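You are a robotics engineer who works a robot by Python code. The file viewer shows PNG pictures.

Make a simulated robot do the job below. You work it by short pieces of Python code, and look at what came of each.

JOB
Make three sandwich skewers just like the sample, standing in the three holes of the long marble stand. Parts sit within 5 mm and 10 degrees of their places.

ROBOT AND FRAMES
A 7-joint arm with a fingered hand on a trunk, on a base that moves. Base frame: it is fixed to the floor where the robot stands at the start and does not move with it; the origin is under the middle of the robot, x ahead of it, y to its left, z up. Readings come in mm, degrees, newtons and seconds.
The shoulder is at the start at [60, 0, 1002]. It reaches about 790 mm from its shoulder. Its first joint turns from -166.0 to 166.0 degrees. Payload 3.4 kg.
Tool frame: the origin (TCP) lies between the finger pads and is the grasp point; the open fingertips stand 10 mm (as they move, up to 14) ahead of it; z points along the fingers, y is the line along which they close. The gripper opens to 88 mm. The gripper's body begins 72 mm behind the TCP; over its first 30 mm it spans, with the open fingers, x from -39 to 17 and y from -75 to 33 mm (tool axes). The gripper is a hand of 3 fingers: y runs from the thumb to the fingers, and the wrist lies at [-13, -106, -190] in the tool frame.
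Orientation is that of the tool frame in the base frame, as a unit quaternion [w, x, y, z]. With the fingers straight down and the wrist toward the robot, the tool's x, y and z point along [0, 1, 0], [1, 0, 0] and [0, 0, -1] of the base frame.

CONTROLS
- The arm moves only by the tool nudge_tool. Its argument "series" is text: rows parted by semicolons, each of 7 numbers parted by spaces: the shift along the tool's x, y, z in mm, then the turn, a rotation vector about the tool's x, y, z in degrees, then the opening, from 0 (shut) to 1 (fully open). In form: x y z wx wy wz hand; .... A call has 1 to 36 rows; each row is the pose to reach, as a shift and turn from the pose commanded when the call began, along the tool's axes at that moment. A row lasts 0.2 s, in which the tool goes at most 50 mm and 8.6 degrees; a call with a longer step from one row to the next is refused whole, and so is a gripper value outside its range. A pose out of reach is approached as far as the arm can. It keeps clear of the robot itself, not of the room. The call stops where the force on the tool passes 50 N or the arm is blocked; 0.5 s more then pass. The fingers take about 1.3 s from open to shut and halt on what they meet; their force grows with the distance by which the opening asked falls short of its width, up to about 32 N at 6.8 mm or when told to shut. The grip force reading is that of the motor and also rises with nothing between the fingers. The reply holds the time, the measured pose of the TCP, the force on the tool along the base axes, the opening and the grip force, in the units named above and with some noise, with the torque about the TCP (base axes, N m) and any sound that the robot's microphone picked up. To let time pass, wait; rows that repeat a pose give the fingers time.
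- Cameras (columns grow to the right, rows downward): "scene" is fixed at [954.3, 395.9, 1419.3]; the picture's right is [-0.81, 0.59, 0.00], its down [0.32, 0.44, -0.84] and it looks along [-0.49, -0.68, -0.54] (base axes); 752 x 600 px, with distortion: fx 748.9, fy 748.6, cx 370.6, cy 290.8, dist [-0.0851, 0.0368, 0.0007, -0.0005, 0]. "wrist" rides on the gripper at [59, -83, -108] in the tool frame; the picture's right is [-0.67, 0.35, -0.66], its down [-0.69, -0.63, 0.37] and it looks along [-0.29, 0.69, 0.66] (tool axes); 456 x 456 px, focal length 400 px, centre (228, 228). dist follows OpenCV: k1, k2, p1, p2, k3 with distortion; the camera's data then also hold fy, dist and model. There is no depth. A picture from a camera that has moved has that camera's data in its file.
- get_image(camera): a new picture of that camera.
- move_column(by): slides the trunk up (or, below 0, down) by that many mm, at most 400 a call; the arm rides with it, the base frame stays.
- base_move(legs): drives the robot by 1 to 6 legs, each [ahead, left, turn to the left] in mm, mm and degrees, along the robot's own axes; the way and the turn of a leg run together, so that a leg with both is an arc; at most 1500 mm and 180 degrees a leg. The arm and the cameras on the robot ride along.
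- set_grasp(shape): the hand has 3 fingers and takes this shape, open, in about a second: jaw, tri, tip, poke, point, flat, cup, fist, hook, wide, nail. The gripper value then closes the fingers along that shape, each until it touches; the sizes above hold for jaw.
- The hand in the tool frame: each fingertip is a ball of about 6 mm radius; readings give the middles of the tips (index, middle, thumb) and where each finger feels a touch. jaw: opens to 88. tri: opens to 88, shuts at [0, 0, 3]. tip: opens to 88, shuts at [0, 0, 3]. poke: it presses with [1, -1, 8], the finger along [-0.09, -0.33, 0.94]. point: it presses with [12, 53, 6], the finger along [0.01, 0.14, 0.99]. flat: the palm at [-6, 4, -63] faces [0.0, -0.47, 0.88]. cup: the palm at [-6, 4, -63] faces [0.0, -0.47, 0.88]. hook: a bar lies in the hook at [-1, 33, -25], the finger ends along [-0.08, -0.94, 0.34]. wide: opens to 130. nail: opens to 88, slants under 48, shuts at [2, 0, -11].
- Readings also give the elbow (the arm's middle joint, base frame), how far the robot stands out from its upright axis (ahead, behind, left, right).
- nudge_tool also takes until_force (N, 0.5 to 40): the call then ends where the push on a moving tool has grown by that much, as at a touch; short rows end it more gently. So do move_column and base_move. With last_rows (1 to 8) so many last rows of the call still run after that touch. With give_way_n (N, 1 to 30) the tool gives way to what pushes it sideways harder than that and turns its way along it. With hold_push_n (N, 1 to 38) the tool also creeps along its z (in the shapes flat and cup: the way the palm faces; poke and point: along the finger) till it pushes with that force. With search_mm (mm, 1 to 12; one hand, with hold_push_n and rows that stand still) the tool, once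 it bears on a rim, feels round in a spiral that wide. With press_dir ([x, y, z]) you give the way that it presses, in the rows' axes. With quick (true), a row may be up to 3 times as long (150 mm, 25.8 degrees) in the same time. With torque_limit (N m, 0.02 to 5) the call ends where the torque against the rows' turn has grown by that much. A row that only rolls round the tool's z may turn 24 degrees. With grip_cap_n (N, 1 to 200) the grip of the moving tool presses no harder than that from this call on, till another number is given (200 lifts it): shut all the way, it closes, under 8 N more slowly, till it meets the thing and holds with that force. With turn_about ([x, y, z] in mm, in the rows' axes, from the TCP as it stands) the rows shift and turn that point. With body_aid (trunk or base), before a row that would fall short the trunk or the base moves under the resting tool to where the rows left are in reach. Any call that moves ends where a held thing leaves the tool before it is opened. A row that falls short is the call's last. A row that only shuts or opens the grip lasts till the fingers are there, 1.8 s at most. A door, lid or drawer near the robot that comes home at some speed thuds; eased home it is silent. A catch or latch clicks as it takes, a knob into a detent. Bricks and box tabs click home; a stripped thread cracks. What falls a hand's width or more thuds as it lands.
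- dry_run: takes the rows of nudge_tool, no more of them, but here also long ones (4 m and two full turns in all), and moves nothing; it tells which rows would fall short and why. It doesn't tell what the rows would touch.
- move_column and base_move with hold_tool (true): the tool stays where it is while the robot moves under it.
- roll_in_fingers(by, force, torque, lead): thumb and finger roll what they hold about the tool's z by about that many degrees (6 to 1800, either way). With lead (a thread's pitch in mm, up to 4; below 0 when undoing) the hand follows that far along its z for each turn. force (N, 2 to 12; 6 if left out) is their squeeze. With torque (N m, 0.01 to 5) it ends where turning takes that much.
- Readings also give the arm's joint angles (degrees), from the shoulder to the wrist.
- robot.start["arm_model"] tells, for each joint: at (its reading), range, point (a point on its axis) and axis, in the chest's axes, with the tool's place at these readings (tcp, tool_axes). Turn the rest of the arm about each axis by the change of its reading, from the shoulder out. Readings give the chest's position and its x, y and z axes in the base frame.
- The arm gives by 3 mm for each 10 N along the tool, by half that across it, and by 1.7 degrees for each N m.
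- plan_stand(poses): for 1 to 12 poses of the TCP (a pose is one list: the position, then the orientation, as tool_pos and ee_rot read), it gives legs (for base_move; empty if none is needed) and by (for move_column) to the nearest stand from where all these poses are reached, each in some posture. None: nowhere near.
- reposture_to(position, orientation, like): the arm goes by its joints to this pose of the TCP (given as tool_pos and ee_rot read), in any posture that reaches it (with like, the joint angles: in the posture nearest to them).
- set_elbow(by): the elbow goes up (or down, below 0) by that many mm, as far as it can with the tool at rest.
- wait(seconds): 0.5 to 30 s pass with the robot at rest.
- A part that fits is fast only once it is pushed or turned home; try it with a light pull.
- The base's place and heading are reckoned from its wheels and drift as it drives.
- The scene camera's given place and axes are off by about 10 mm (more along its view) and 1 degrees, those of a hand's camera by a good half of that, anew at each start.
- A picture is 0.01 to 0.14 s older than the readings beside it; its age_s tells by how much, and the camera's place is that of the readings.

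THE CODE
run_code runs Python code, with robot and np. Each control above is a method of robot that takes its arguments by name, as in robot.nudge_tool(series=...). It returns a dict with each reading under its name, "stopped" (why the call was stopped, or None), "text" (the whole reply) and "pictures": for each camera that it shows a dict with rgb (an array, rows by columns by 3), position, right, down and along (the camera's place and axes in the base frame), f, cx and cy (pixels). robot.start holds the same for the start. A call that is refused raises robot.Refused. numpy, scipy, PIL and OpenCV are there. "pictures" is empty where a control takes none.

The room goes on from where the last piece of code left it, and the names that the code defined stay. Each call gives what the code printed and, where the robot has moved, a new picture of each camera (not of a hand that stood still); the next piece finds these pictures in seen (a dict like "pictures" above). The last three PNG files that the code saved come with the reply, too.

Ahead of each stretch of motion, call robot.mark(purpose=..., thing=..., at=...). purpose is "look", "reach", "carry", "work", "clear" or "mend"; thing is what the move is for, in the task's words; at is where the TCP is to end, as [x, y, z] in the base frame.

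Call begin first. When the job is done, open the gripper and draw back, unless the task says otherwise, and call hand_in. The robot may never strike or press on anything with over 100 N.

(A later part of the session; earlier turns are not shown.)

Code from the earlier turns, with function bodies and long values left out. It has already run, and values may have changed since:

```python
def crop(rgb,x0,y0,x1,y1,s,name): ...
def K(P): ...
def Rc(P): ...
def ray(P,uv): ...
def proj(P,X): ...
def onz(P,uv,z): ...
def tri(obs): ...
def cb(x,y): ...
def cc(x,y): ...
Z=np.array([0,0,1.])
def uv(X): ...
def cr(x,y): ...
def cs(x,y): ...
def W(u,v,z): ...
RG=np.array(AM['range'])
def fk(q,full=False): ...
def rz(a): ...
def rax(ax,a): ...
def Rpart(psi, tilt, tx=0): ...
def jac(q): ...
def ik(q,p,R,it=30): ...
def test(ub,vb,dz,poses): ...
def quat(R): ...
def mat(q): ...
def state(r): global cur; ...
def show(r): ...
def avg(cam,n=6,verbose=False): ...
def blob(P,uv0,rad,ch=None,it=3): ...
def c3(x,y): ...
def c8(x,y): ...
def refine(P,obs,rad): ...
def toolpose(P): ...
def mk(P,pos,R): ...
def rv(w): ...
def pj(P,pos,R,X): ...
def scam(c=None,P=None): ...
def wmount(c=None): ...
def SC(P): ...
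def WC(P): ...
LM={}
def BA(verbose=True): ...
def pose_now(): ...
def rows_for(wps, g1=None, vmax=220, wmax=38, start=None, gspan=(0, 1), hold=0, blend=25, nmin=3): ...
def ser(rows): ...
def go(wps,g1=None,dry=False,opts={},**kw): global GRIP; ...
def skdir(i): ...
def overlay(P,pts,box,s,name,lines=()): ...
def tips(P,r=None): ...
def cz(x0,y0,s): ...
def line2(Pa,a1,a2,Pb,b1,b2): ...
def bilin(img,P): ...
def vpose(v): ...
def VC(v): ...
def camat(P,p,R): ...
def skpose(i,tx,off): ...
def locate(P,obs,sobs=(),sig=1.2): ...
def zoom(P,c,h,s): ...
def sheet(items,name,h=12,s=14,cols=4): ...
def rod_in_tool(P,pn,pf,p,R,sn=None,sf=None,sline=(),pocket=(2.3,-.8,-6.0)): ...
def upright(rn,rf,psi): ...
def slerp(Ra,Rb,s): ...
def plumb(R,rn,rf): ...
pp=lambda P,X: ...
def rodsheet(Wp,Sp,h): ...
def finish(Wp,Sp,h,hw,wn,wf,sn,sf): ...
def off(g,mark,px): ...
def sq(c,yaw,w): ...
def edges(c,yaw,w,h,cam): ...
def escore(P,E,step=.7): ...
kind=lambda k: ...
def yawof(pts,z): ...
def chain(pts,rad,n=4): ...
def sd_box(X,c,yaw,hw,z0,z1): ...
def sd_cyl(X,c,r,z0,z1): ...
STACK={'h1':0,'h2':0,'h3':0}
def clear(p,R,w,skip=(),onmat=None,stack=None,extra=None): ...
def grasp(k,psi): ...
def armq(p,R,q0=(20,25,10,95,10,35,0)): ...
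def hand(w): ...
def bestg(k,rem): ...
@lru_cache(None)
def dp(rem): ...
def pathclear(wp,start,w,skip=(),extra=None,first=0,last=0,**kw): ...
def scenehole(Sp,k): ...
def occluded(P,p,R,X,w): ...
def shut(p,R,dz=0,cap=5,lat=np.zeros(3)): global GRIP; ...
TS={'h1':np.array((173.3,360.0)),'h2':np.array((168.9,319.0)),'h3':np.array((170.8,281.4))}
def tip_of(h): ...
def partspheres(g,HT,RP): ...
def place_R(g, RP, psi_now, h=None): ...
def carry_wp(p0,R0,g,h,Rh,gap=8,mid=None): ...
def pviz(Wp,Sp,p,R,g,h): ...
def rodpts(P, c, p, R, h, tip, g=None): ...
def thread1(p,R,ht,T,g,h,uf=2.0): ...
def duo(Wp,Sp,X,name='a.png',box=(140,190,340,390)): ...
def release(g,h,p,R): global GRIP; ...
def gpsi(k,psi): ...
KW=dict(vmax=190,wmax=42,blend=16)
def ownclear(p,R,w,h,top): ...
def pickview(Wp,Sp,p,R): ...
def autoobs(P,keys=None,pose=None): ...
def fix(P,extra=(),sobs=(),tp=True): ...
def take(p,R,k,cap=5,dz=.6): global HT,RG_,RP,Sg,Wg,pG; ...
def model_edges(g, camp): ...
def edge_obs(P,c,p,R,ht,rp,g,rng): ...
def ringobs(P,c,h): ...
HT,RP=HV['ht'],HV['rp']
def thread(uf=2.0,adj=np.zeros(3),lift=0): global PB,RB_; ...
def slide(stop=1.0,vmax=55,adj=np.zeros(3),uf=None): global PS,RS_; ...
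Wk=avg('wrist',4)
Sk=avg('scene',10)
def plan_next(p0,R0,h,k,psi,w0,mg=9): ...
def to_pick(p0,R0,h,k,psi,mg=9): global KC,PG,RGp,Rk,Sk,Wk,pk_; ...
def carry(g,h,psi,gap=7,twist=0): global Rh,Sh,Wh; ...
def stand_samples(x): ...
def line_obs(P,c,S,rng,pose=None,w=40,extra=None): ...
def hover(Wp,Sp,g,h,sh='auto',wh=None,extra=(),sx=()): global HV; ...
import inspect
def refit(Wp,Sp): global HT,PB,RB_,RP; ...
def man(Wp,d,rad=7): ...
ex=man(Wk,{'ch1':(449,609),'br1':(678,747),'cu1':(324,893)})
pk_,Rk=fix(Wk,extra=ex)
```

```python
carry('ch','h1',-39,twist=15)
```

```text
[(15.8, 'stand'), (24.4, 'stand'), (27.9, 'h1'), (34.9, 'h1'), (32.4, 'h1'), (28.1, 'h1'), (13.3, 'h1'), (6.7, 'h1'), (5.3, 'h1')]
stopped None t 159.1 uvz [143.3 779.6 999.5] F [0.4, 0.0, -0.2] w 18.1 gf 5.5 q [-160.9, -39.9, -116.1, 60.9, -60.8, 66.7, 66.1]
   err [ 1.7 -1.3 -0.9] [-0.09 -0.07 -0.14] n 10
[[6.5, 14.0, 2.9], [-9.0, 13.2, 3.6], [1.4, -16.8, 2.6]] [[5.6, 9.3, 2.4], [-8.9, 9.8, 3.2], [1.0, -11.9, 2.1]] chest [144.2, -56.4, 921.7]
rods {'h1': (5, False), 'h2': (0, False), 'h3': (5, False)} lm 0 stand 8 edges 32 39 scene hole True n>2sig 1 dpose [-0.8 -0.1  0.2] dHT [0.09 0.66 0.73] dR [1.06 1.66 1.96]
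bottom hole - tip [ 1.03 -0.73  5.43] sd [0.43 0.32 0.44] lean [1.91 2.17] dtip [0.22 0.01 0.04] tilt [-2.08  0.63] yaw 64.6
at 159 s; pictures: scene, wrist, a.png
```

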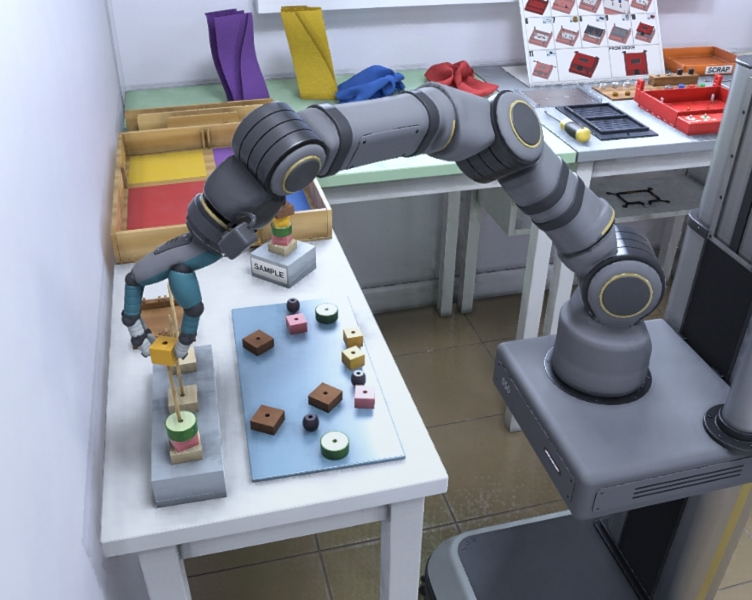

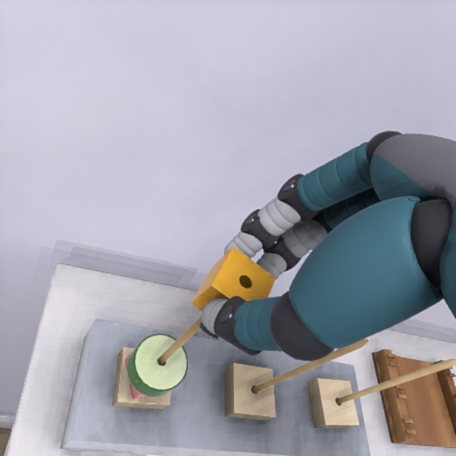

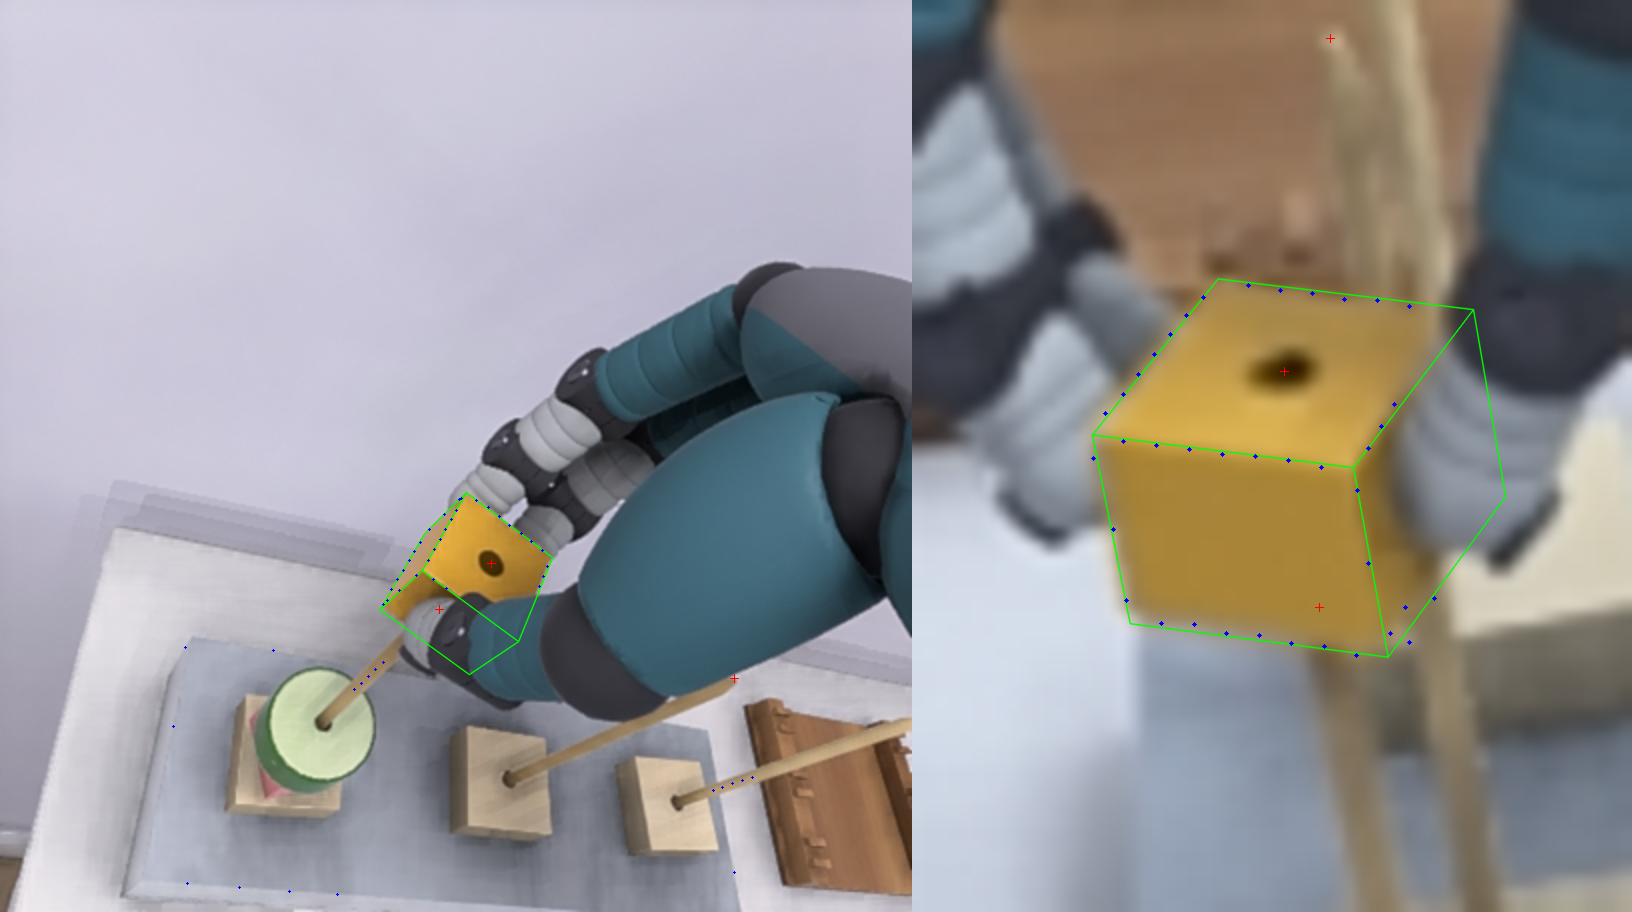

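```python
t=robot.dry_run(series=ser(rows_for([(HV['p']-30*Z,HV['R']),(HV['p']-80*Z,rz(-14)@HV['R'])],start=(HV['p'],HV['R']),**KW)))['text']; print(t)
assert 'every row is in reach' in t
ok=thread(); print(ok)
Wt=avg('wrist',3);St=avg('scene',4);duo(Wt,St,PB)
```

```text
every row is in reach
fingertips at the last pose, as now bent (base frame): [[788.0, -178.0, 919.0], [775.0, -185.0, 915.0], [768.0, -153.0, 918.0]]
stopped None t 161.2 uvz [142.3 779.6 969.2] F [0.8, 0.6, 0.1] w 16.8 gf 5.3 q [-159.3, -39.8, -117.2, 67.2, -63.0, 62.5, 69.9]
   err [0.9 0.4 0.4] [0.1  0.02 0.11] n 9
[[5.1, 14.2, 3.2], [-10.1, 13.6, 2.5], [0.5, -16.4, 3.4]] [[4.2, 10.0, 2.6], [-10.0, 9.7, 2.8], [-0.5, -12.2, 3.1]]
True
at 161 s; pictures: scene, wrist, a.png
```

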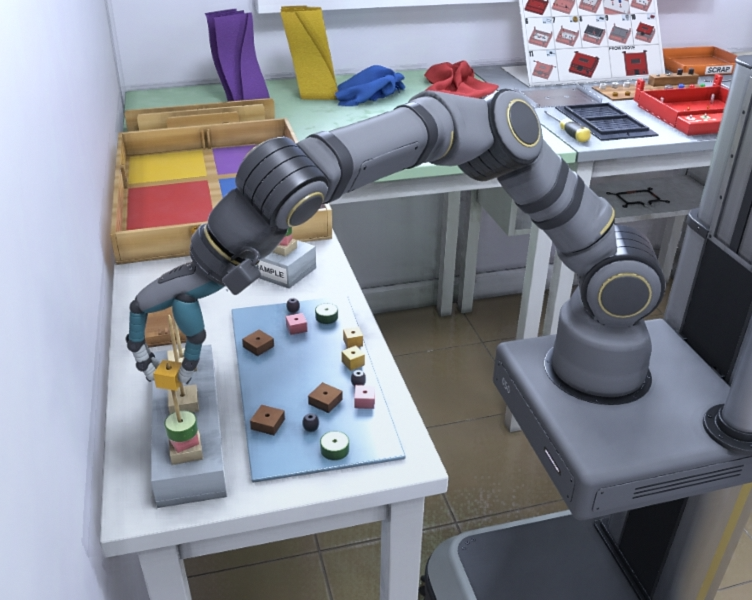

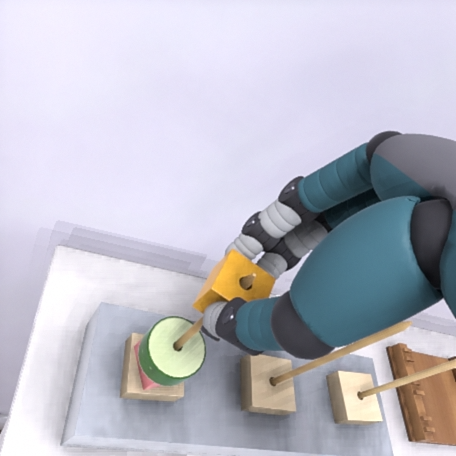

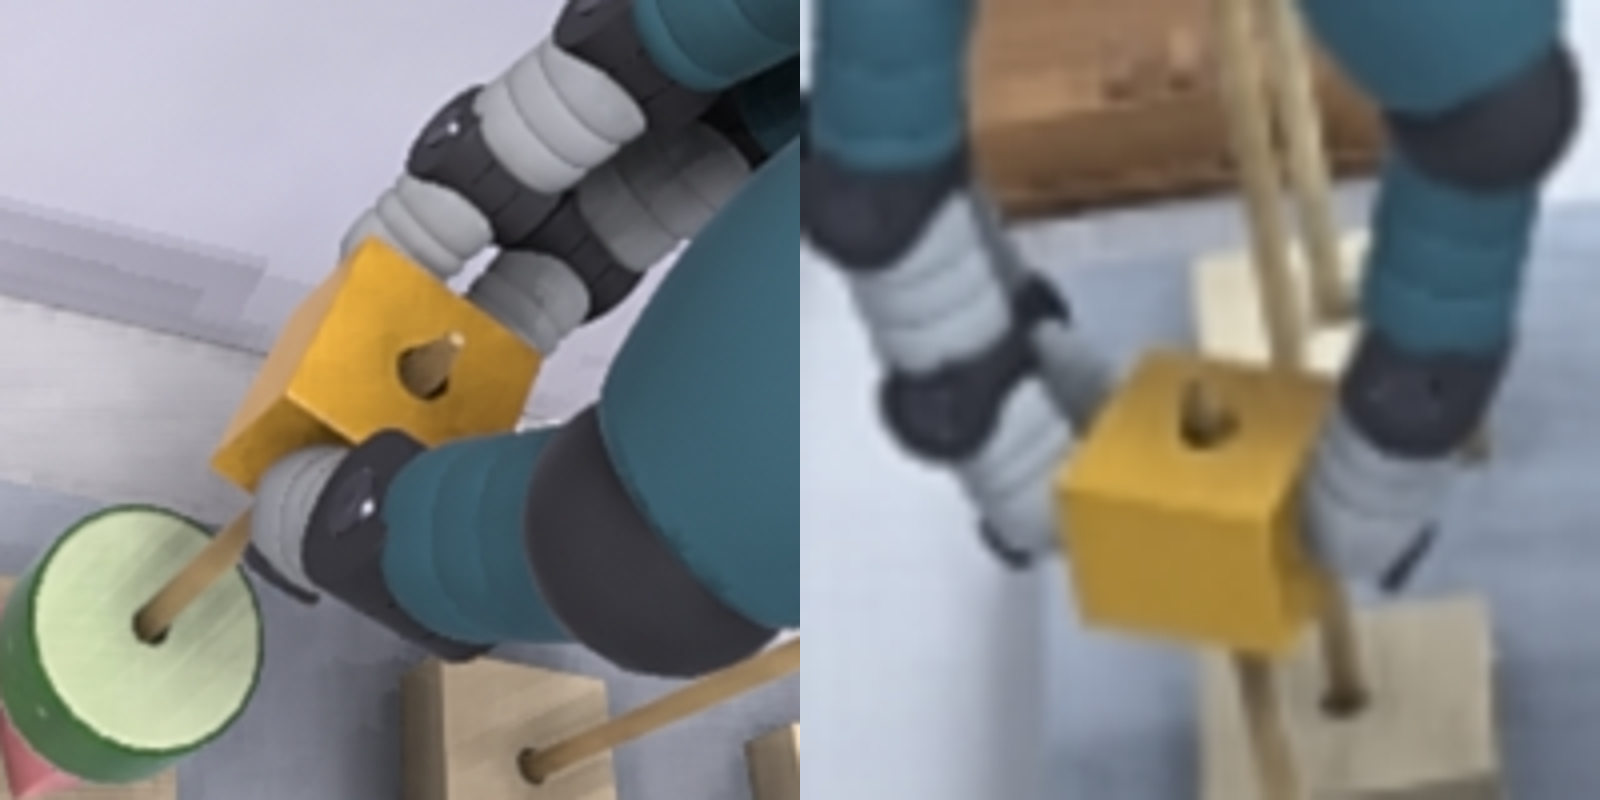

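```python
slide()
Wt=avg('wrist',3);St=avg('scene',4);duo(Wt,St,PS)
```

```text
clear (np.float64(23.9), 'h2') own 8.2 low 2.2
stopped None t 163.1 uvz [141.2 777.4 922.2] F [-1.2, -0.2, 0.1] w 17.2 gf 4.8 q [-160.9, -43.8, -116.7, 72.8, -75.2, 67.3, 90.9]
   err [0.1 0.3 1.2] [0.07 0.04 0.26] n 8
[[5.1, 14.2, 3.2], [-8.6, 14.6, 3.1], [0.5, -16.4, 3.4]] [[5.3, 9.8, 2.9], [-8.6, 10.5, 3.5], [-0.1, -12.4, 3.0]]
at 163 s; pictures: scene, wrist, a.png
```

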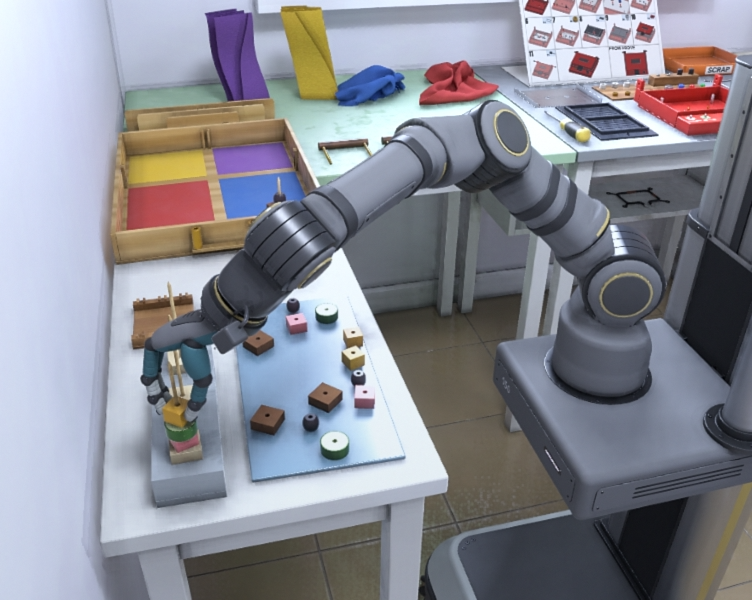

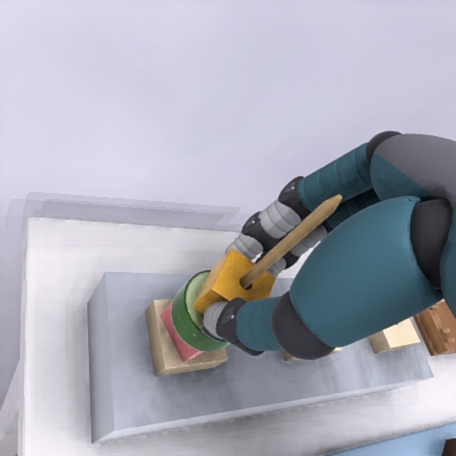

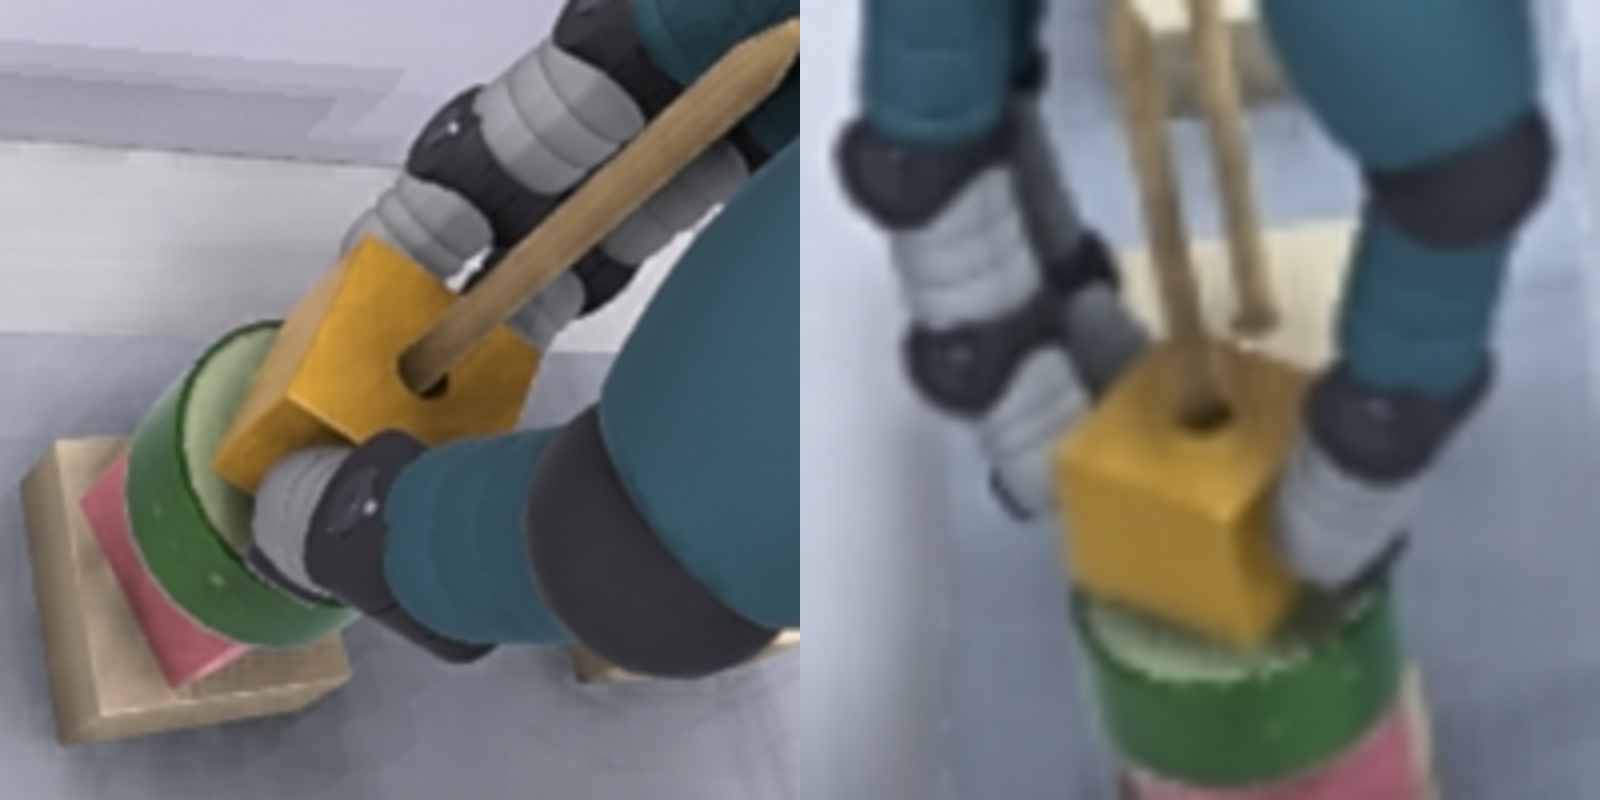

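```python
for k,ps in [('br1',(57,-33)),('br2',(-46,44)),('br3',(-56,34))]:
    for psi in ps:
        pg,Rg=grasp(k,gpsi(k,psi)); print(k,psi,gpsi(k,psi),[clear(pg,Rg,30+mg,skip=(k,)) for mg in(7,9)])
for k in ('ol1','ol2','ol3'):
    print(k,[(psi,round(clear(*grasp(k,psi),27,skip=(k,))[0],1)) for psi in range(-90,50,15)])
```

```text
br1 57 56.960018817283924 [(np.float64(14.5), 'stand'), (np.float64(14.3), 'stand')]
br1 -33 -33.039981182716076 [(np.float64(6.2), 'ol1'), (np.float64(5.6), 'ol1')]
br2 -46 -45.793368883807844 [(np.float64(4.4), 'ham2'), (np.float64(4.0), 'ham2')]
br2 44 44.206631116192156 [(np.float64(0.7), 'ol1'), (np.float64(0.0), 'ol1')]
br3 -56 -55.57229989038881 [(np.float64(43.2), 'ham3'), (np.float64(43.5), 'ham3')]
br3 34 34.42770010961119 [(np.float64(12.8), 'ham3'), (np.float64(12.2), 'ham3')]
ol1 [(-90, np.float64(-1.2)), (-75, np.float64(0.7)), (-60, np.float64(-0.7)), (-45, np.float64(0.4)), (-30, np.float64(-0.8)), (-15, np.float64(-2.1)), (0, np.float64(-1.1)), (15, np.float64(2.0)), (30, np.float64(3.4)), (45, np.float64(0.8))]
ol2 [(-90, np.float64(-8.2)), (-75, np.float64(-7.1)), (-60, np.float64(-4.6)), (-45, np.float64(0.0)), (-30, np.float64(5.9)), (-15, np.float64(7.2)), (0, np.float64(3.0)), (15, np.float64(0.5)), (30, np.float64(-0.2)), (45, np.float64(-5.0))]
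ol3 [(-90, np.float64(0.7)), (-75, np.float64(0.5)), (-60, np.float64(2.5)), (-45, np.float64(6.3)), (-30, np.float64(4.7)), (-15, np.float64(5.9)), (0, np.float64(9.9)), (15, np.float64(15.1)), (30, np.float64(7.8)), (45, np.float64(2.3))]
at 163 s; pictures: none, as the robot has not moved
```

```python
release('ch','h1',PS,RS_)
to_pick(PS,RS_,'h1','br1',-33,mg=8)
```

```text
stopped None t 164.3 uvz [141.8 777.4 921.9] F [-0.2, 0.5, 0.3] w 28.8 gf 0.0 q [-161.0, -43.8, -116.7, 72.8, -75.2, 67.3, 91.0]
[[5.2, 21.0, 3.8], [-9.2, 21.2, 2.2], [-1.1, -22.4, 2.9]] None
plan ((np.float64(0.17445138736011856), 'h2'), (25, 6, 0, -35, 0.2), 8) grasp clearance 5.9
stopped None t 166.7 uvz [ 81.8 687.9 854.4] F [-0.7, -0.2, 0.0] w 35.7 gf 0.0 q [-138.5, -30.7, -110.0, 105.9, -73.2, 56.5, 96.0]
   err [-0.2  2.  -0.7] [ 0.08  0.02 -0.02] n 9
elbow [ -69.  345. 1140.] chest [142.7, -55.1, 923.3]
fix ['br1'] [-0.67  0.45  0.64] maxres 0.8
off [-0.44  1.99 16.89]
at 167 s; pictures: scene, wrist, a.png
```

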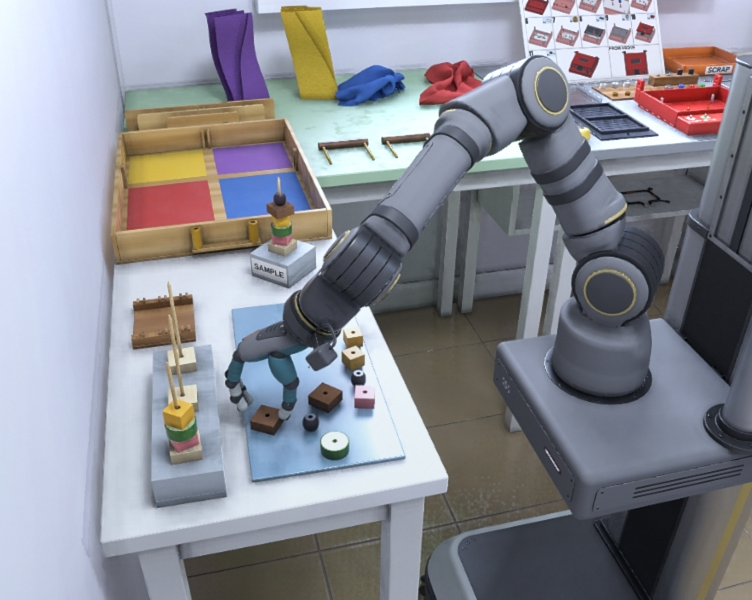

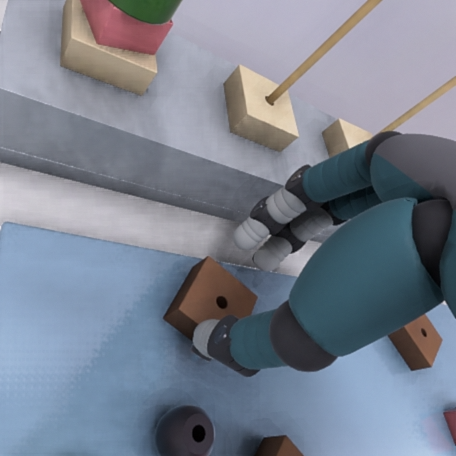

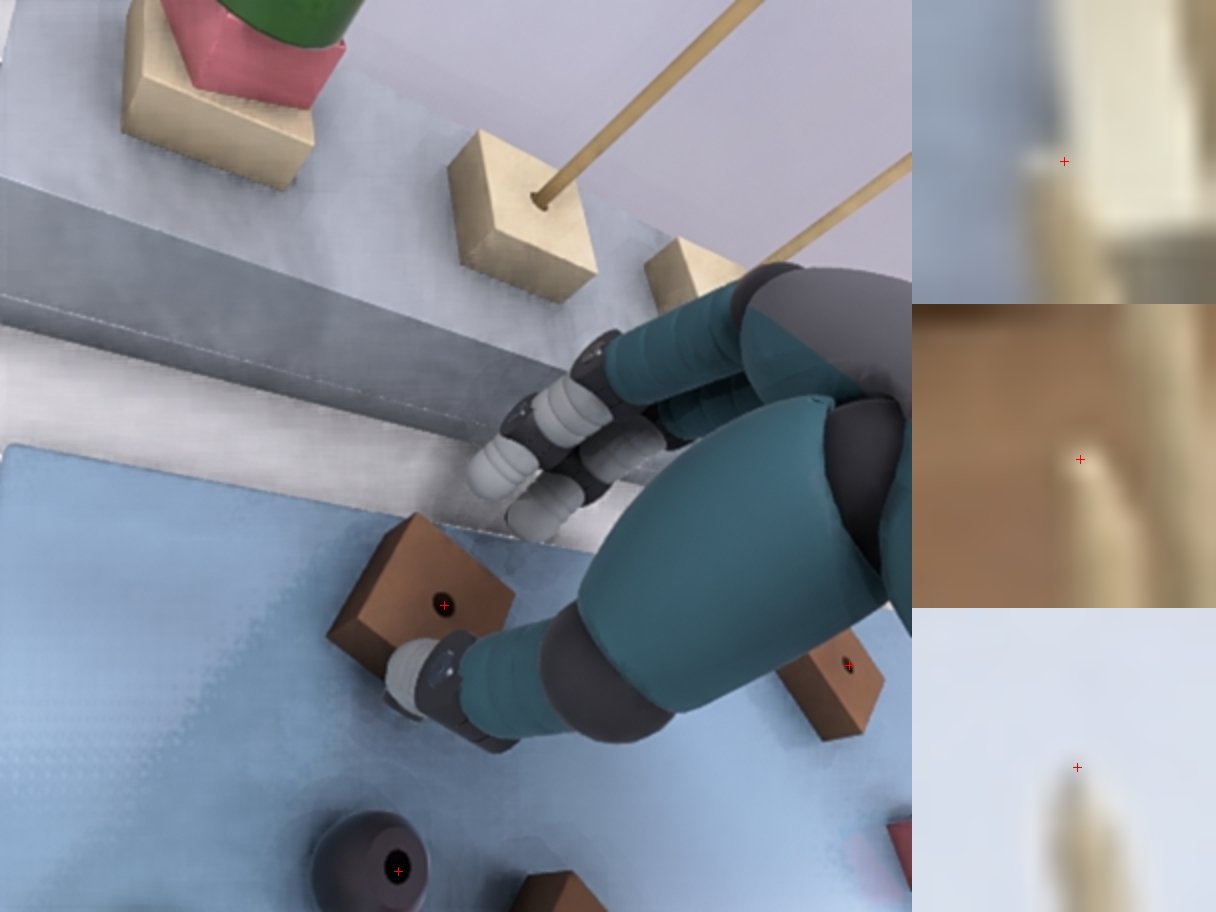

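```python
TS['h1']=np.array([166.4,361.8]); print(uv(tip_of('h1')-LM['h1']))
take(pk_,Rk,'br1',dz=.6)
```

```text
[  1.15   3.18 119.3 ]
stopped None t 169.3 uvz [ 83.4 686.2 839.2] F [-0.5, -0.4, 0.5] w 25.3 gf 5.0 q [-139.6, -31.5, -111.5, 107.7, -75.5, 55.4, 98.9]
[[5.4, 19.0, 3.7], [-9.0, 18.3, 3.4], [-0.6, -19.6, 3.2]] [[4.8, 15.2, 4.0], [-9.0, 15.4, 3.4], [0.3, -14.2, 2.3]]
fix [] [-0.66  0.3   0.69] maxres 0.9
off [ 1.32 -0.34  2.13] part moved [ 1.26 -0.56  0.  ] HT [-1.28 -0.15 -0.79]
at 169 s; pictures: scene, wrist, a.png
```

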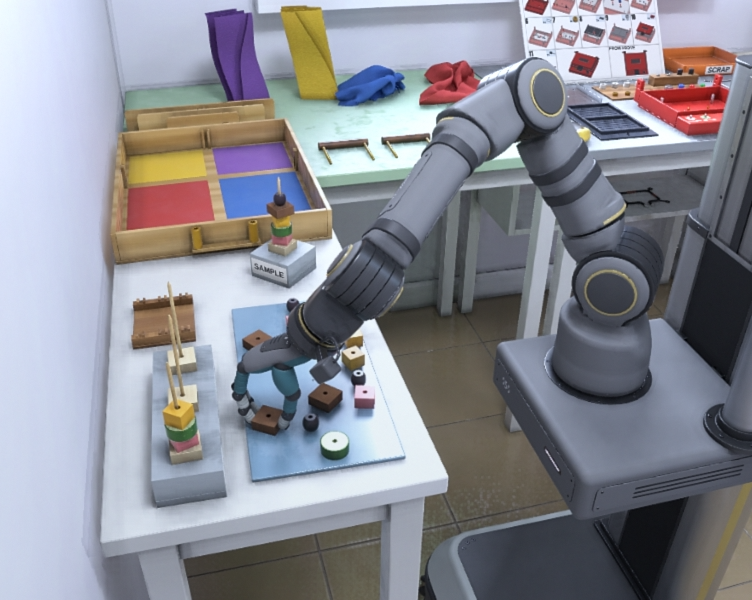

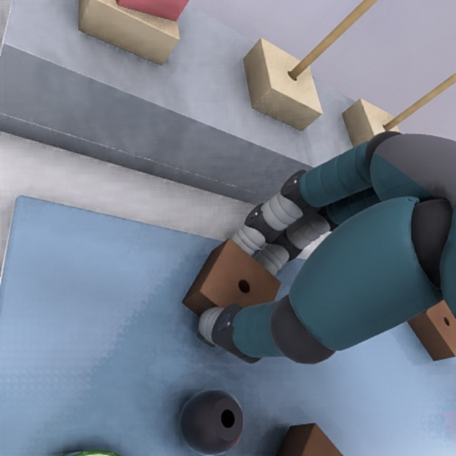

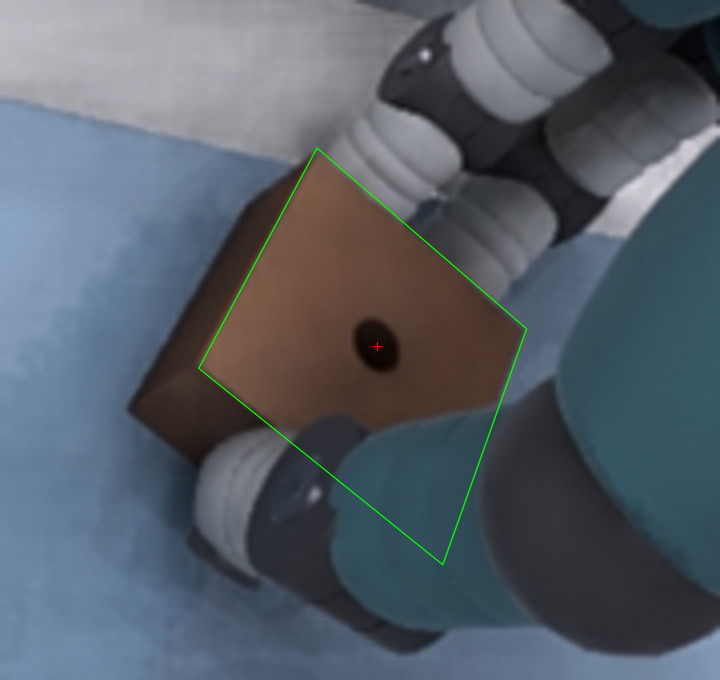

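```python
carry('br','h1',-22)
```

```text
[(11.2, 'ol1'), (21.8, 'ol1'), (39.0, 'h2'), (33.2, 'h2'), (32.2, 'h2'), (29.4, 'h1'), (10.0, 'h1'), (7.7, 'h1'), (6.0, 'h1')]
Traceback (most recent call last):
  File "code116", line 1, in <module>
    carry('br','h1',-22)
    ~~~~~^^^^^^^^^^^^^^^
  File "code92", line 11, in carry
    t=robot.dry_run(series=ser(rows_for(wp,start=(pG,RG_),**KW)))['text']; assert 'every row is in reach' in t,t
                                                                                  ^^^^^^^^^^^^^^^^^^^^^^^^^^^^
AssertionError: would fall short: row 9 (row 9: joint 1 at its end (1 is at the shoulder); short by 6.0 mm and 0.0 degrees; another posture of the arm reaches the last pose; with body_aid the robot looks for a place from which the rows are in reach)
fingertips at the last pose, as now bent (base frame): [[792.0, -178.0, 996.0], [782.0, -188.0, 996.0], [761.0, -155.0, 996.0]]
at 169 s; pictures: scene, wrist
```

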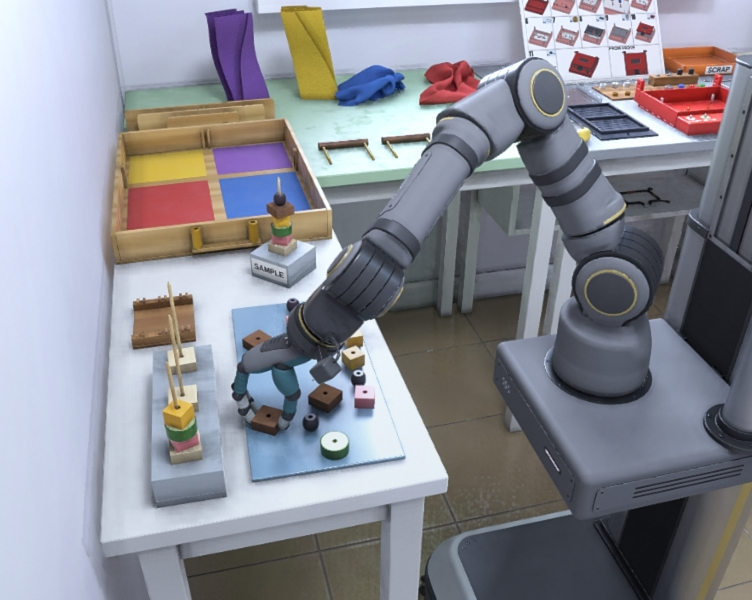

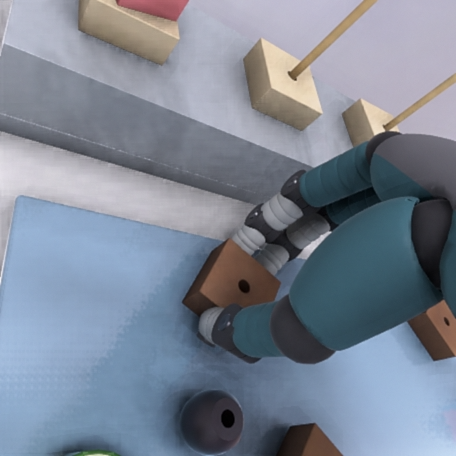

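```python
CH=np.array(cur['chest position']); CA=np.array(cur['chest axes']).T
print(fk(cur['joint angles'])[0]@CA.T+CH, cur['tool_pos'])
def family(p,R,q0,n=40,step=6):
    pc,Rc_=CA.T@(p-CH),CA.T@R; out=[]
    for sg in(-1,1):
        q,e,pts=ik(q0,pc,Rc_,200); nv=None; L=[]
        for i in range(n):
            J=jac(q)[2]; v=np.linalg.svd(J)[2][-1]
            v=v*(sg*np.sign(v[0]) if nv is None else np.sign(v@nv)); nv=v
            q,e,pts=ik(q+step*v,pc,Rc_,50)
            if e>1: break
            L.append((q.round(0),uv(CA@pts[3]+CH).round(0)))
        out=L[::-1] if sg<0 else out+L
    return out
Rh=place_R('br',RP,-22); wp=carry_wp(pG,RG_,'br','h1',Rh,7,np.zeros(3))
for q,e in family(*wp[-1],[-160,-40,-116,61,-61,66,66],n=50)[::3]: print(q,e)
print('here')
for q,e in family(pG,RG_,cur['joint angles'],n=50)[::3]: print(q,e)
```

```text
[ 663.21 -188.47  840.14] [665.0, -188.6, 839.2]
here
[-164.  -18. -144.  107.  -57.   42.   91.] [  -5.  323. 1162.]
[-164.  -18. -144.  107.  -57.   42.   91.] [  -5.  323. 1162.]
[-164.  -18. -144.  107.  -57.   42.   91.] [  -5.  323. 1162.]
[-164.  -18. -144.  107.  -57.   42.   91.] [  -5.  323. 1162.]
[-164.  -18. -144.  107.  -57.   42.   91.] [  -5.  323. 1162.]
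[-164.  -18. -144.  107.  -57.   42.   91.] [  -5.  323. 1162.]
[-164.  -18. -144.  107.  -57.   42.   91.] [  -5.  323. 1162.]
[-164.  -18. -144.  107.  -57.   42.   91.] [  -5.  323. 1162.]
[-164.  -18. -144.  107.  -57.   42.   91.] [  -5.  323. 1162.]
[-164.  -18. -144.  107.  -57.   42.   91.] [  -5.  323. 1162.]
[-164.  -18. -144.  107.  -57.   42.   91.] [  -5.  323. 1162.]
[-164.  -18. -144.  107.  -57.   42.   91.] [  -5.  323. 1162.]
[-164.  -18. -144.  107.  -57.   42.   91.] [  -5.  323. 1162.]
[-164.  -18. -144.  107.  -57.   42.   91.] [  -5.  323. 1162.]
[-163.  -19. -143.  107.  -58.   42.   91.] [  -6.  324. 1162.]
[-153.  -22. -131.  107.  -64.   46.   94.] [ -24.  331. 1157.]
[-144.  -27. -119.  107.  -70.   51.   97.] [ -47.  340. 1148.]
[-136.  -38. -105.  107.  -81.   61.  100.] [ -85.  358. 1124.]
[-133.  -48.  -97.  107.  -89.   69.  101.] [-112.  374. 1096.]
[-133.  -58.  -90.  107.  -98.   79.  100.] [-134.  391. 1060.]
[-133.  -70.  -84.  107. -106.   88.   98.] [-147.  406. 1018.]
[-135.  -80.  -78.  107. -115.   97.   95.] [-150.  420.  974.]
[-136.  -84.  -76.  107. -118.  100.   93.] [-149.  424.  959.]
[-136.  -84.  -76.  107. -118.  100.   93.] [-149.  424.  959.]
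[-136.  -84.  -76.  107. -118.  100.   93.] [-149.  424.  959.]
[-136.  -84.  -76.  107. -118.  100.   93.] [-149.  424.  959.]
[-136.  -84.  -76.  107. -118.  100.   93.] [-149.  424.  959.]
[-136.  -84.  -76.  107. -118.  100.   93.] [-149.  424.  959.]
[-136.  -84.  -76.  107. -118.  100.   93.] [-149.  424.  959.]
[-136.  -84.  -76.  107. -118.  100.   93.] [-149.  424.  959.]
[-136.  -84.  -76.  107. -118.  100.   93.] [-149.  424.  959.]
[-136.  -84.  -76.  107. -118.  100.   93.] [-149.  424.  959.]
[-136.  -84.  -76.  107. -118.  100.   93.] [-149.  424.  959.]
[-136.  -84.  -76.  107. -118.  100.   93.] [-149.  424.  959.]
at 169 s; pictures: none, as the robot has not moved
```

```python
def allpost(p,R,N=150,seed=0):
    rs=np.random.RandomState(seed); pc,Rc_=CA.T@(p-CH),CA.T@R; out=[]
    for i in range(N):
        q,e,pts=ik(rs.uniform(RG[:,0],RG[:,1])*.9,pc,Rc_,120)
        if e<.5 and all(np.abs(q-o[0]).max()>12 for o in out): out.append((q,uv(CA@pts[3]+CH)))
    return sorted(out,key=lambda o:o[0][0])
for q,e in allpost(*wp[-1],N=250): print(q.round(0),e.round(0))
```

```text
[-48.  59. -93.  49.  62.  75.  18.] [ 149.  385. 1060.]
[ -45.   46.  -64.   49. -148.  -67. -154.] [ 124.  374. 1095.]
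[ -45.   70. -116.   49.  -93.  -85. -165.] [ 155.  404. 1025.]
[ -45.   70. -116.   49.   87.   85.   15.] [ 155.  404. 1025.]
[-42.  42. -54.  49.  22.  65.  29.] [ 113.  372. 1103.]
[ -40.   40.  -47.   49. -164.  -64. -149.] [ 105.  372. 1107.]
[ -34.   83. -147.   49.  -57.  -98. -161.] [132. 435. 983.]
[-33.  37. -31.  49.   2.  64.  37.] [  88.  373. 1115.]
[-26.  35. -17.  49.  -9.  64.  41.] [  74.  376. 1118.]
[ -21.   34.   -7.   49.  164.  -64. -137.] [  64.  378. 1119.]
[-14.  34.   7.  49. -25.  65.  47.] [  52.  382. 1119.]
[ -14.   34.    7.   49.  155.  -65. -133.] [  52.  382. 1119.]
[  -6.   35.   21.   49.  144.  -67. -130.] [  39.  388. 1117.]
[ -4.  36.  26.  49. -39.  68.  51.] [  35.  390. 1116.]
[  -1.   83.  147.   49.   20. -107. -135.] [ 30. 468. 983.]
[  -1.   83.  147.   49. -160.  107.   45.] [ 30. 468. 983.]
[  -1.   37.   33.   49.  136.  -69. -127.] [  28.  393. 1114.]
[  2.  39.  40.  49. -49.  71.  54.] [  22.  397. 1111.]
[   5.   40.   48.   49.  125.  -72. -124.] [  15.  401. 1107.]
[  10.   71.  117.   49.   56.  -99. -124.] [  -5.  457. 1022.]
[ 10.  46.  64.  49. -69.  77.  58.] [   1.  413. 1095.]
[  12.   68.  111.   49. -116.   96.   57.] [  -9.  452. 1032.]
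[  12.   49.   72.   49.  104.  -80. -121.] [  -4.  419. 1087.]
[  13.   62.   99.   49.   76.  -91. -121.] [ -13.  443. 1050.]
[ 13.  53.  82.  49. -85.  84.  60.] [  -9.  427. 1076.]
[  14.   60.   96.   49. -100.   90.   60.] [ -13.  440. 1056.]
[132. -57.  90.  49.  59.  74.  18.] [ 147.  383. 1065.]
[ 132.  -62.   80.   49. -110.  -78. -164.] [ 153.  390. 1050.]
[132. -52. 102.  49.  46.  70.  21.] [ 138.  377. 1080.]
[132. -63.  78.  49.  72.  78.  16.] [ 154.  392. 1047.]
[ 135.  -71.   64.   49.  -92.  -85. -165.] [ 155.  404. 1024.]
[135. -71.  64.  49.  88.  85.  15.] [ 155.  404. 1024.]
[ 137.  -43.  123.   49. -156.  -65. -152.] [ 115.  372. 1101.]
[138. -42. 125.  49.  23.  65.  29.] [ 114.  372. 1102.]
[ 140.  -77.   50.   49.  -76.  -91. -164.] [ 148.  419. 1003.]
at 169 s; pictures: none, as the robot has not moved
```

```python
def maxq1(p,R):
    pc,Rc_=CA.T@(p-CH),CA.T@R; q,e,pts=ik([12,55,85,55,-85,80,60],pc,Rc_,200); best=-999
    for sg in(-1,1):
        qq=q.copy(); nv=None
        for i in range(25):
            v=np.linalg.svd(jac(qq)[2])[2][-1]; v=v*(sg if nv is None else np.sign(v@nv)); nv=v
            qq,e,pts=ik(qq+4*v,pc,Rc_,50)
            if e<1 and qq[0]>best: best=qq[0]; bq=qq.copy()
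    return round(best-180,1),bq.round(0)
for tw in(0,15,25,35):
    Rh=rz(tw)@place_R('br',RP,-22); wp=carry_wp(pG,RG_,'br','h1',Rh,7,np.zeros(3)); print(tw,maxq1(*wp[-1]))
R0_=place_R('br',RP,-22); seat=LM['h1']+(STACK['h1']+15)*Z-R0_@HT; print('seat',maxq1(seat,R0_))
for tw in(15,25,35):
    Rh=rz(tw)@R0_; wp=carry_wp(pG,RG_,'br','h1',Rh,7,np.zeros(3)); ph=wp[-1][0]
    r1=rows_for(wp,start=(pG,RG_),**KW); r2=rows_for([(ph-28*Z,Rh),((ph-28*Z+seat)/2,slerp(Rh,R0_,.5)),(seat,R0_)],start=(pG,RG_),**KW)
    rows=rows_for(wp+[(ph-28*Z,Rh),(seat,R0_)],start=(pG,RG_),vmax=110,wmax=22,blend=5)
    print(tw,len(rows),robot.dry_run(series=ser(r1))['text'][:60],'|',robot.dry_run(series=ser(rows))['text'][:300])
```

```text
0 (np.float64(-166.2), array([ 14.,  57.,  90.,  49., -94.,  87.,  60.]))
15 (np.float64(-160.2), array([ 20.,  57.,  91.,  53., -85.,  80.,  46.]))
25 (np.float64(-158.1), array([ 22.,  56.,  90.,  53., -77.,  75.,  34.]))
35 (np.float64(-157.5), array([ 22.,  57.,  90.,  50., -71.,  74.,  22.]))
seat (np.float64(-157.6), array([ 22.,  61.,  89.,  66., -95.,  82.,  70.]))
15 19 every row is in reach
fingertips at the last pose, as now be | every row is in reach
fingertips at the last pose, as now bent (base frame): [[789.0, -178.0, 933.0], [779.0, -188.0, 932.0], [757.0, -154.0, 933.0]]
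25 21 every row is in reach
fingertips at the last pose, as now be | every row is in reach
fingertips at the last pose, as now bent (base frame): [[789.0, -178.0, 933.0], [779.0, -188.0, 932.0], [757.0, -154.0, 933.0]]
35 24 every row is in reach
fingertips at the last pose, as now be | every row is in reach
fingertips at the last pose, as now bent (base frame): [[789.0, -178.0, 933.0], [779.0, -188.0, 932.0], [757.0, -154.0, 933.0]]
at 169 s; pictures: scene, wrist
```

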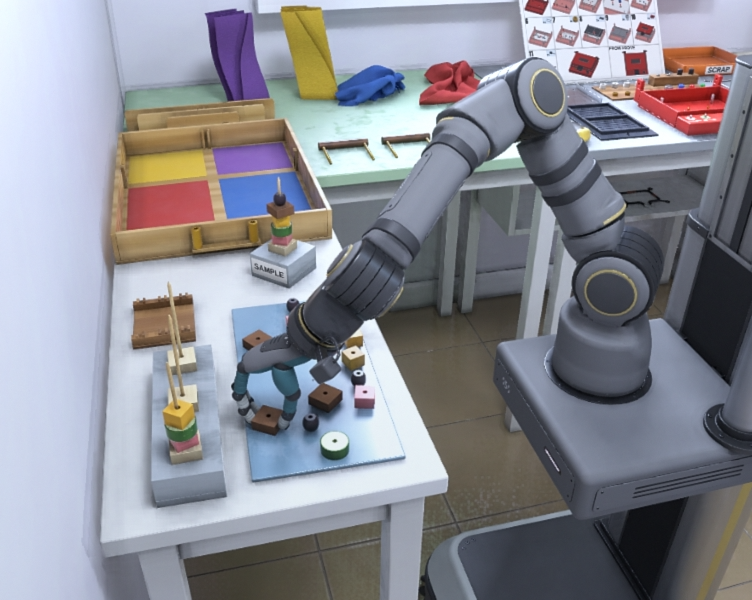

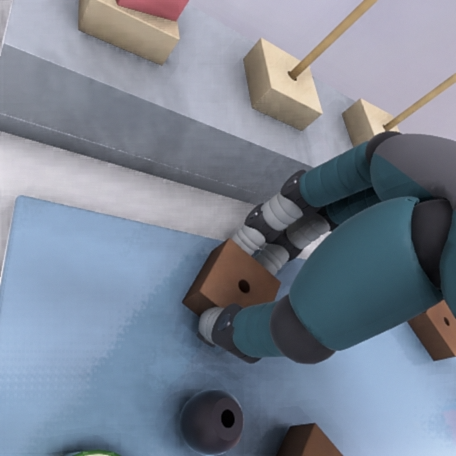

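```python
carry('br','h1',-22,twist=22)
```

```text
[(11.2, 'ol1'), (21.7, 'ol1'), (38.5, 'h2'), (29.4, 'h2'), (29.1, 'h2'), (26.6, 'h1'), (11.4, 'h1'), (7.5, 'h1'), (6.1, 'h1')]
stopped None t 171.5 uvz [ 143.1  779.1 1000.1] F [0.0, 0.7, -0.9] w 25.2 gf 4.9 q [-159.2, -48.4, -103.8, 54.1, -64.9, 70.4, 36.7]
   err [ 1.1 -0.6 -0.8] [0.06 0.04 0.05] n 10
[[5.4, 19.2, 3.4], [-9.0, 18.3, 3.4], [-0.6, -19.6, 3.2]] [[4.5, 14.4, 3.9], [-9.0, 14.6, 2.9], [-0.3, -15.0, 3.4]] chest [143.0, -55.2, 923.3]
rods {'h1': (3, False), 'h2': (14, True), 'h3': (0, False)} lm 0 stand 13 edges 29 35 scene hole True n>2sig 2 dpose [-1.78 -0.16 -0.09] dHT [ 0.09  0.   -0.07] dR [ 0.46 -1.19  1.14]
bottom hole - tip [-0.36 -1.2   6.4 ] sd [0.37 0.33 0.51] lean [0.04 3.17] dtip [-1.11 -0.01 -0.13] tilt [1.47 0.52] yaw 89.3
at 171 s; pictures: scene, wrist, a.png
```

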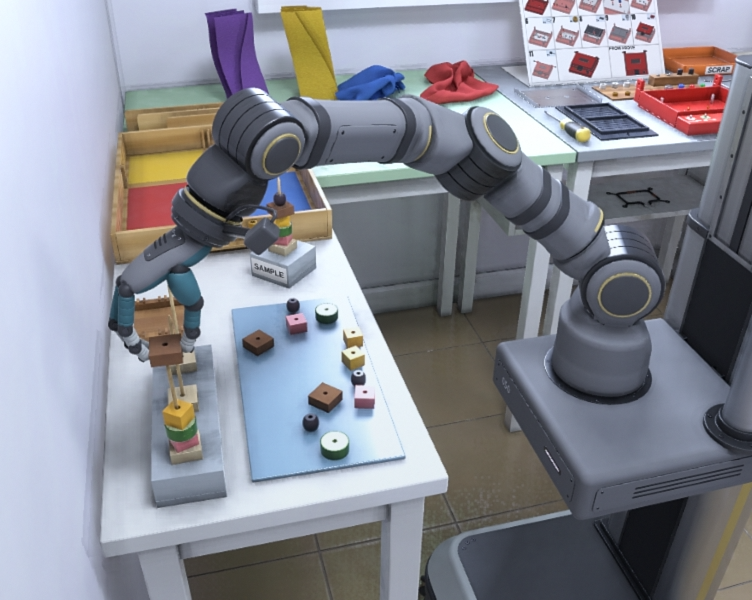

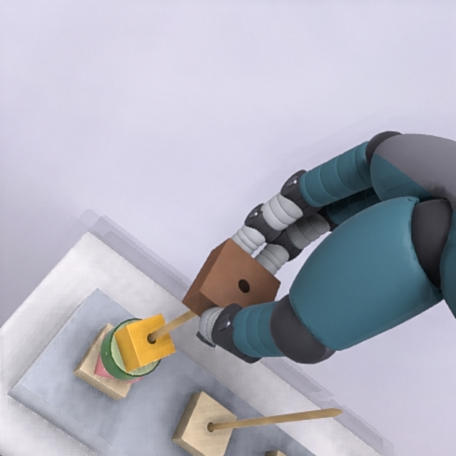

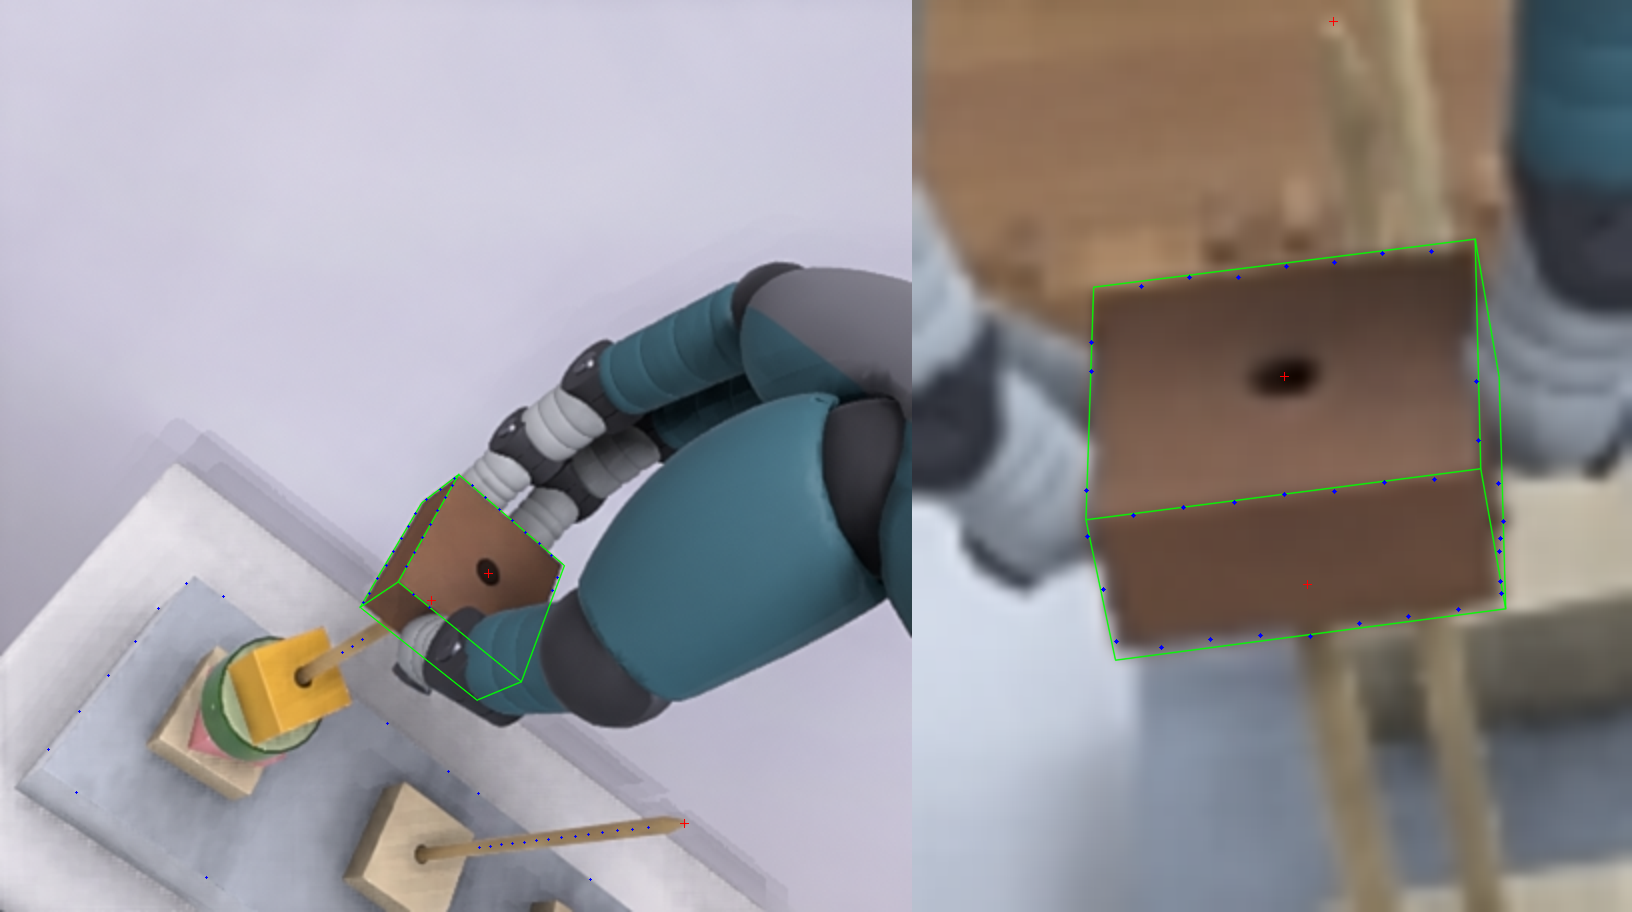

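```python
ok=thread(); print(ok)
Wt=avg('wrist',3);St=avg('scene',4);duo(Wt,St,PB)
```

```text
stopped None t 173.5 uvz [143.7 780.5 973.5] F [0.5, -0.4, -0.9] w 25.2 gf 5.0 q [-156.0, -48.7, -104.2, 60.9, -65.7, 66.0, 40.1]
   err [ 1.9 -1.3 -0. ] [ 0.21 -0.14 -0.24] n 9
[[5.4, 19.2, 3.4], [-9.0, 18.3, 3.4], [-0.6, -19.6, 3.2]] [[4.8, 14.9, 2.4], [-8.3, 15.7, 2.9], [-0.4, -15.2, 3.4]]
True
at 174 s; pictures: scene, wrist, a.png
```

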